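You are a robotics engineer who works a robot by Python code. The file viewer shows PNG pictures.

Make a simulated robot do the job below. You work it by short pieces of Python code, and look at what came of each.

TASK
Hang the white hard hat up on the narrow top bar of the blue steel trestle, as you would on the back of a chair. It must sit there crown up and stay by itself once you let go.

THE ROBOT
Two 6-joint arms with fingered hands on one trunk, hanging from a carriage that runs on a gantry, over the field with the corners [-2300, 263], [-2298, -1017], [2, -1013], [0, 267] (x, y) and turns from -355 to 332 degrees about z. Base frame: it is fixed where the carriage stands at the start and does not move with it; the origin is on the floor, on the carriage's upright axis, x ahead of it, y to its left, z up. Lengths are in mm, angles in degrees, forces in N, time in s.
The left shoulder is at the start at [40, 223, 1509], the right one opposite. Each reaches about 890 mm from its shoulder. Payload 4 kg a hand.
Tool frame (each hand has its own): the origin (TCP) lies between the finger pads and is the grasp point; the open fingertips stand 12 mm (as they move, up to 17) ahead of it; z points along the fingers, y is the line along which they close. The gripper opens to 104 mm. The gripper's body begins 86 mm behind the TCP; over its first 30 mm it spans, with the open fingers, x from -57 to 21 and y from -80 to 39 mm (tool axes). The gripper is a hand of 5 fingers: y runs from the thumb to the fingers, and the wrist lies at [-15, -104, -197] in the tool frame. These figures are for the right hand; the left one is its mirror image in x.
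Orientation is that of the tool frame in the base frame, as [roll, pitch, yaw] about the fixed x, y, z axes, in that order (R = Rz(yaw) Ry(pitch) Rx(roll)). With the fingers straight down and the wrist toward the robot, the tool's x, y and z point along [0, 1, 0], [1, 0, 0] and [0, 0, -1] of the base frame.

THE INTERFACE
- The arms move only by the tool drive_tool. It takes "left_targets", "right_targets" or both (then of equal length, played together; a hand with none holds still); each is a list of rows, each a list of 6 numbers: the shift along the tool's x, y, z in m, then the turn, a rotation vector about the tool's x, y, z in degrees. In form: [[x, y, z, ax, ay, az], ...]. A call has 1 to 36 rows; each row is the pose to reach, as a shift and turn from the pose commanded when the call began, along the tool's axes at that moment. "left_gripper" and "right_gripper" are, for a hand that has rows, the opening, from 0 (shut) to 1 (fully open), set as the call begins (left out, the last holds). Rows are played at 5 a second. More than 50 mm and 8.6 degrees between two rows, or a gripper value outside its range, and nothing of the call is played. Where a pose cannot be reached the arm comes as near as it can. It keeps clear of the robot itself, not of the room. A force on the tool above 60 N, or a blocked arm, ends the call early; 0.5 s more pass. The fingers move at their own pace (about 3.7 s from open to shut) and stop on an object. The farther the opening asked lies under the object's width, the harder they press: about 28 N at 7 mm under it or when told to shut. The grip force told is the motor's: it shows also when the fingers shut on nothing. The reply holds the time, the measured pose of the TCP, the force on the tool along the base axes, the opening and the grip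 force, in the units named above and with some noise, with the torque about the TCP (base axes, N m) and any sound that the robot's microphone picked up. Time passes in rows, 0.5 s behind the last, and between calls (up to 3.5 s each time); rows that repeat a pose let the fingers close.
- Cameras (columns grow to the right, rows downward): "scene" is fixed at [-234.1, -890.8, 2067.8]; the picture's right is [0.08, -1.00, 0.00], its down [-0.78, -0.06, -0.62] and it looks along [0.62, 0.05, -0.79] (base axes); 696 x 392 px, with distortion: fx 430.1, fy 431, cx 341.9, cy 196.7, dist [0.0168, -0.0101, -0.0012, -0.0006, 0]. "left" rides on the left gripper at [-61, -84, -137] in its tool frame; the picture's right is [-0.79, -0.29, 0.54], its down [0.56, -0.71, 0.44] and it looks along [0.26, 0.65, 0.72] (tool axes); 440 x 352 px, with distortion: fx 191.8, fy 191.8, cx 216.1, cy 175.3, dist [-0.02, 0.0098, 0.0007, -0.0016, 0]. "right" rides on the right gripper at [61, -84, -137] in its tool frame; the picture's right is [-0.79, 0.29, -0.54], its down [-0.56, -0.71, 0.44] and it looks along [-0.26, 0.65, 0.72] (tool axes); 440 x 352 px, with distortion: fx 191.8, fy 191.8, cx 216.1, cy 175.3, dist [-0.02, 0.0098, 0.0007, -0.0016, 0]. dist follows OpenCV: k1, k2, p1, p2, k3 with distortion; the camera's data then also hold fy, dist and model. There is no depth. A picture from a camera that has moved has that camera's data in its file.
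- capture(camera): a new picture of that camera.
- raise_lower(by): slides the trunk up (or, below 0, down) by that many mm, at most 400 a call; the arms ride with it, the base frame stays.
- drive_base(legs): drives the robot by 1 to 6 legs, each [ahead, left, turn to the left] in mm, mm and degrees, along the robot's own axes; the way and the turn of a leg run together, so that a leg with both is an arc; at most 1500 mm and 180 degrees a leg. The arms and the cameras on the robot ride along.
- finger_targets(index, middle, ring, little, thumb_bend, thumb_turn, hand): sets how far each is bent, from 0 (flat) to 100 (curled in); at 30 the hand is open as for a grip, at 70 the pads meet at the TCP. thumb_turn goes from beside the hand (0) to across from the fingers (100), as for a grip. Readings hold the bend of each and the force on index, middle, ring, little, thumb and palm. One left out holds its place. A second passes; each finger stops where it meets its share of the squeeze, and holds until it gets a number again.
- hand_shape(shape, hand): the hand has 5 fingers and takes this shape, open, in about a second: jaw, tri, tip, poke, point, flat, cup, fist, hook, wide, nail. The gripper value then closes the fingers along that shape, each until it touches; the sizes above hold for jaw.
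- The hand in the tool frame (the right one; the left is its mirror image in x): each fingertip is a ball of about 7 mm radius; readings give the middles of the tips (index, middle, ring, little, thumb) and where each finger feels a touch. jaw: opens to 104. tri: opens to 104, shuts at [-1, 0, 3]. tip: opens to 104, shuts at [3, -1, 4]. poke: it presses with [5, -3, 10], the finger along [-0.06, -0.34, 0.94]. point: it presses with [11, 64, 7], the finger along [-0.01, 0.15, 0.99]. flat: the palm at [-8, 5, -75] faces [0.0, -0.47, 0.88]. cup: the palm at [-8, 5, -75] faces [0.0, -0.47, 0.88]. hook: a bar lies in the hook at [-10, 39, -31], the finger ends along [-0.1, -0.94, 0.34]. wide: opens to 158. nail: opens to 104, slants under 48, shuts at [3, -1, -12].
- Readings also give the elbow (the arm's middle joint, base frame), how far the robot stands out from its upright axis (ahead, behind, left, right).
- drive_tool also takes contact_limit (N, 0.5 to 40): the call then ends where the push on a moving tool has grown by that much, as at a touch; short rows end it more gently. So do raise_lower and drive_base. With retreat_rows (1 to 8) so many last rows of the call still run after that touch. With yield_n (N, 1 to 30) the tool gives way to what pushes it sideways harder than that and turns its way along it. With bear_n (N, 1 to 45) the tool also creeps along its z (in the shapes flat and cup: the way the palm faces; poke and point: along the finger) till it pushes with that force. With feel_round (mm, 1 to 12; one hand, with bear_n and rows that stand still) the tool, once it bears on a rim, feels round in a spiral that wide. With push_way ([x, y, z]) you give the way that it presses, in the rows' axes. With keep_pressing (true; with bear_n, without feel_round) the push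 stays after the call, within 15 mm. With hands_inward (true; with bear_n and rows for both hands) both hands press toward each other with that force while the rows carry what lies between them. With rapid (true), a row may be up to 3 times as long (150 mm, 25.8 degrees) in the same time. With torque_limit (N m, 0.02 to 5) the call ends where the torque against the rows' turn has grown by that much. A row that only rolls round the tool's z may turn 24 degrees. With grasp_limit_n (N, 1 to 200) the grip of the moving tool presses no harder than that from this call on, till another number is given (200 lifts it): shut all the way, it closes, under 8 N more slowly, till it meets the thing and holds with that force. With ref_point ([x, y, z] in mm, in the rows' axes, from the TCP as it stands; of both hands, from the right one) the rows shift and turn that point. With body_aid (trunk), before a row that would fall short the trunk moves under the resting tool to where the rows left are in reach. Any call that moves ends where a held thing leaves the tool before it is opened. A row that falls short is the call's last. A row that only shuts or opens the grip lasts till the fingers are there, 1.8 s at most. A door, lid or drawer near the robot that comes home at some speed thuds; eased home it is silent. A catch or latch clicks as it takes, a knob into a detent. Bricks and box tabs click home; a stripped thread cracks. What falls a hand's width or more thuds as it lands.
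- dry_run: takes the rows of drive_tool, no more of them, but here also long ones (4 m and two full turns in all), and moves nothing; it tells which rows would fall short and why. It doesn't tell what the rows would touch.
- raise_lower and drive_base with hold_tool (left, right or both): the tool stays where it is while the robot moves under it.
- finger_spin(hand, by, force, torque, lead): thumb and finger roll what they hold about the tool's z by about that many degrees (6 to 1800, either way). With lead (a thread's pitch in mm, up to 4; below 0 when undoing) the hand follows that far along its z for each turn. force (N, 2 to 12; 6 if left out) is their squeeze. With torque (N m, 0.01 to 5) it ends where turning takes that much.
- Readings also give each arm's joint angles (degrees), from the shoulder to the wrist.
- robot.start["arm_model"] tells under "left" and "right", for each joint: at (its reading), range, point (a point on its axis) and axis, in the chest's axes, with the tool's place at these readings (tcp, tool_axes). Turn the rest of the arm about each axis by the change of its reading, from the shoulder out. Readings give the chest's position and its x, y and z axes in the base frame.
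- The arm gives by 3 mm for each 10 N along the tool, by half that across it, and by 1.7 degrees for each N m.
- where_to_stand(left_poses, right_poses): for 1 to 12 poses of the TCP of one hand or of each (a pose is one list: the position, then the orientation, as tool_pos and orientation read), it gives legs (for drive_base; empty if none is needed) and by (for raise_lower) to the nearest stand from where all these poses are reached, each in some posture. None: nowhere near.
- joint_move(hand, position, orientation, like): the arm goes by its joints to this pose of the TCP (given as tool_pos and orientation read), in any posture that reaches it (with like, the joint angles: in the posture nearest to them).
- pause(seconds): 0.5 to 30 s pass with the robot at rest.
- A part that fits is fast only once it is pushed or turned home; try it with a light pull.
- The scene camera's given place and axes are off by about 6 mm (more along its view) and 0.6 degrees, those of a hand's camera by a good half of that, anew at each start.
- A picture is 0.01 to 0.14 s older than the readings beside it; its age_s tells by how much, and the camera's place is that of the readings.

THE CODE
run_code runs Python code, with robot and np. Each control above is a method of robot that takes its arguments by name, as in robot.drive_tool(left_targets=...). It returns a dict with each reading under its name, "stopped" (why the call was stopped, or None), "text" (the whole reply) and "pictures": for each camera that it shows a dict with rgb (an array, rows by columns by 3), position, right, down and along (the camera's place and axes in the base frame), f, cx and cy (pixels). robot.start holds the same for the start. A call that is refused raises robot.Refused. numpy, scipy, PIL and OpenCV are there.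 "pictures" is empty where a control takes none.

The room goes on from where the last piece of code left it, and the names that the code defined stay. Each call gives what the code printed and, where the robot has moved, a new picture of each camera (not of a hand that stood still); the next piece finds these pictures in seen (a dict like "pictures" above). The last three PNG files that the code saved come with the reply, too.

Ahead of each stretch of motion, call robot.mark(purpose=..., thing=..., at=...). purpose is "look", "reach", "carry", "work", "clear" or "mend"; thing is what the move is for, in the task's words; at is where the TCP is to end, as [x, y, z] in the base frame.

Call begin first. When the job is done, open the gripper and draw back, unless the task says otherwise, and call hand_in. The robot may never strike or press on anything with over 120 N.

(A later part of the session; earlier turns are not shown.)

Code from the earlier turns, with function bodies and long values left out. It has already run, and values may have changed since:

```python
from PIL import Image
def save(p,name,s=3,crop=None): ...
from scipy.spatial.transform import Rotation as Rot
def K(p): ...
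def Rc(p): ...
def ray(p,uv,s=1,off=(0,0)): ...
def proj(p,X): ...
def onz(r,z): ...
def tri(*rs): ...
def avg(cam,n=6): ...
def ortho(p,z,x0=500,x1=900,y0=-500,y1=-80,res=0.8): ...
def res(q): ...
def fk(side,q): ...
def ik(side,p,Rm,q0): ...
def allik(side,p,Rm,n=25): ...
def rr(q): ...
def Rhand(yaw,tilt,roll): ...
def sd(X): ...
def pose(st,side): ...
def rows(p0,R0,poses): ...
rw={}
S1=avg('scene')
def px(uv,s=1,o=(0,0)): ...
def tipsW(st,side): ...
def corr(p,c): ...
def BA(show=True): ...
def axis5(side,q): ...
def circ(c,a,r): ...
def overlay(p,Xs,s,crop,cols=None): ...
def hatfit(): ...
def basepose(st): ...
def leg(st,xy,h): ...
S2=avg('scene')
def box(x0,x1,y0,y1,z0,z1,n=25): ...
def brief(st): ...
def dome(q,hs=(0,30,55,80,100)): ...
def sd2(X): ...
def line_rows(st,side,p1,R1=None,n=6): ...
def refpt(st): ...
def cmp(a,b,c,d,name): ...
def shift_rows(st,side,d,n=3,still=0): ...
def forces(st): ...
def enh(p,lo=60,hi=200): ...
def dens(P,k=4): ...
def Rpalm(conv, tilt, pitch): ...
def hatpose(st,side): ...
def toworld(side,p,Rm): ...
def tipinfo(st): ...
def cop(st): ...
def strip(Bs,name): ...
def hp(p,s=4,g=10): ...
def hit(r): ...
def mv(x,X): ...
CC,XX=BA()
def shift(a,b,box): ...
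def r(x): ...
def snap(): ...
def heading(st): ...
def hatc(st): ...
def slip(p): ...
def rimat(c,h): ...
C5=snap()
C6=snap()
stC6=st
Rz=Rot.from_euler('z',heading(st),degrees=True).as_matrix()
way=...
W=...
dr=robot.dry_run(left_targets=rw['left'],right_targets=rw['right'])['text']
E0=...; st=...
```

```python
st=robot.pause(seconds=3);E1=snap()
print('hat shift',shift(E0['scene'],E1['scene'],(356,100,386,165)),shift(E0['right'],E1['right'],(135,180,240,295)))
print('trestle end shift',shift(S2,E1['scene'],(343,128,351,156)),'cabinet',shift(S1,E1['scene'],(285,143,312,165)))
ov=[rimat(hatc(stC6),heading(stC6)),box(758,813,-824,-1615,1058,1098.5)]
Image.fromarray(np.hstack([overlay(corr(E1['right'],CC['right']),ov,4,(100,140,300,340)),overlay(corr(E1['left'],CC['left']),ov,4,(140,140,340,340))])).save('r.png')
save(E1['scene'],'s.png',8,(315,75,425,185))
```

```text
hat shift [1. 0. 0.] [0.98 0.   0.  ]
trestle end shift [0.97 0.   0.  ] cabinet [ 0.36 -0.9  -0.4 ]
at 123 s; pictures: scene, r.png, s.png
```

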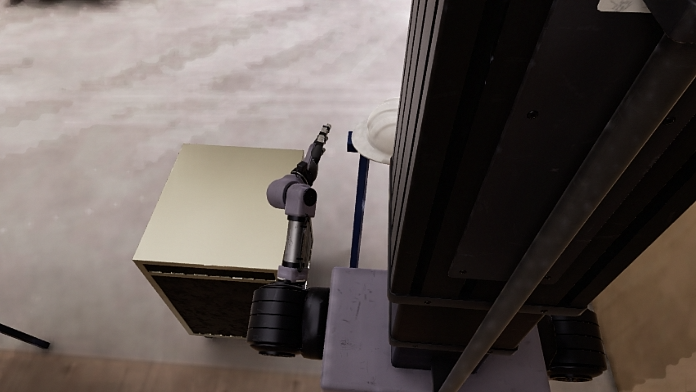

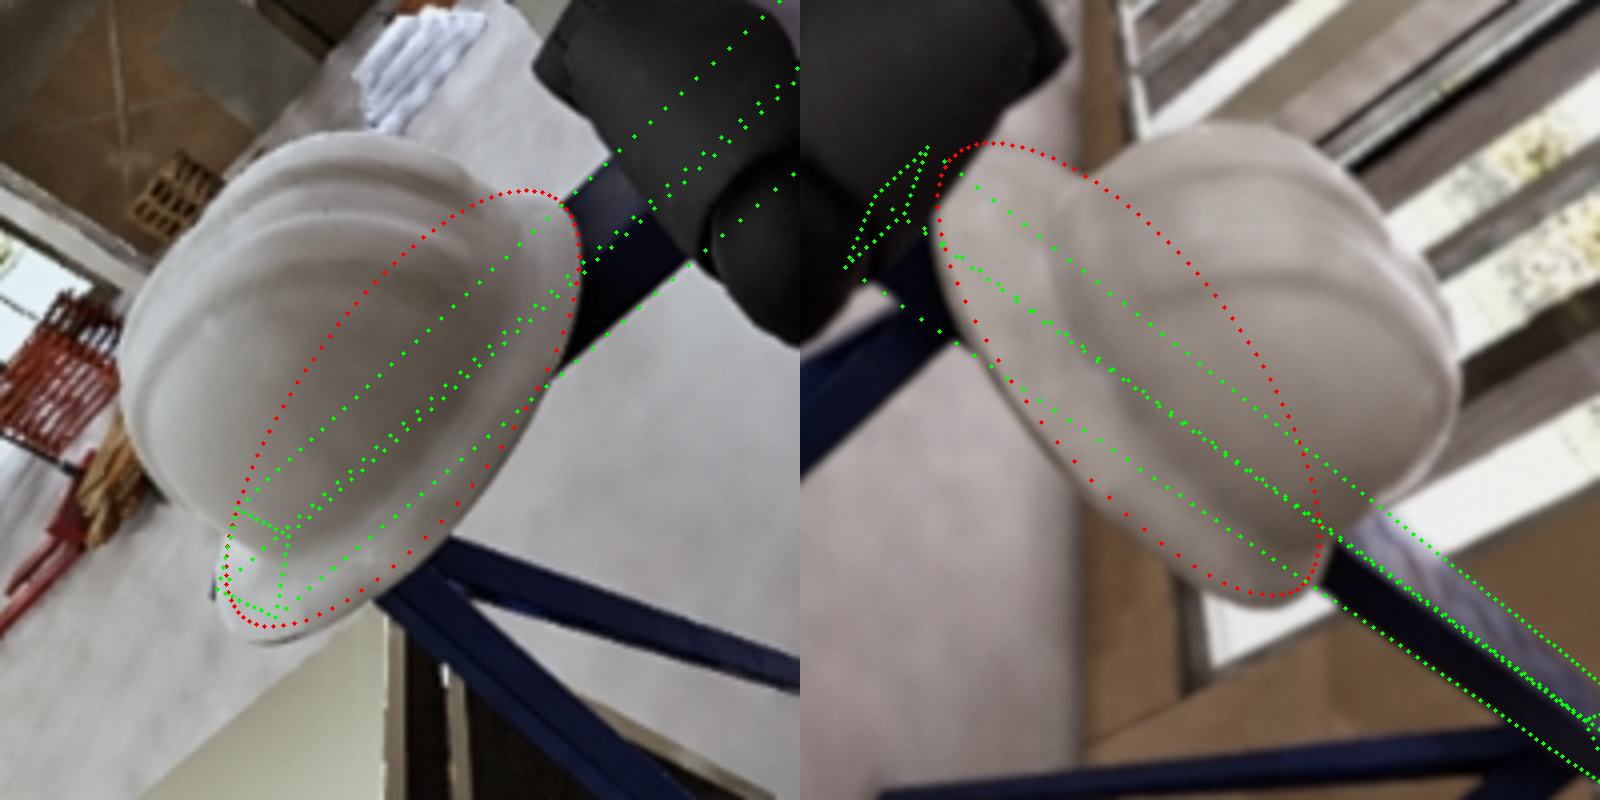

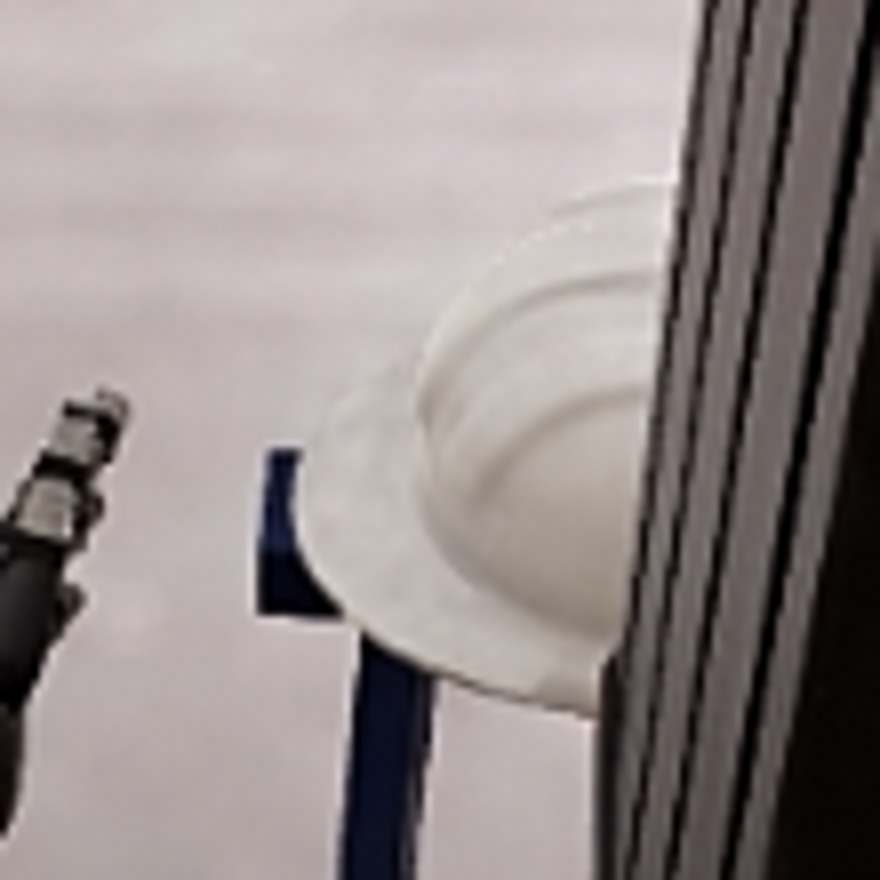

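Request:
hand_in()

```text
Handed in.
```

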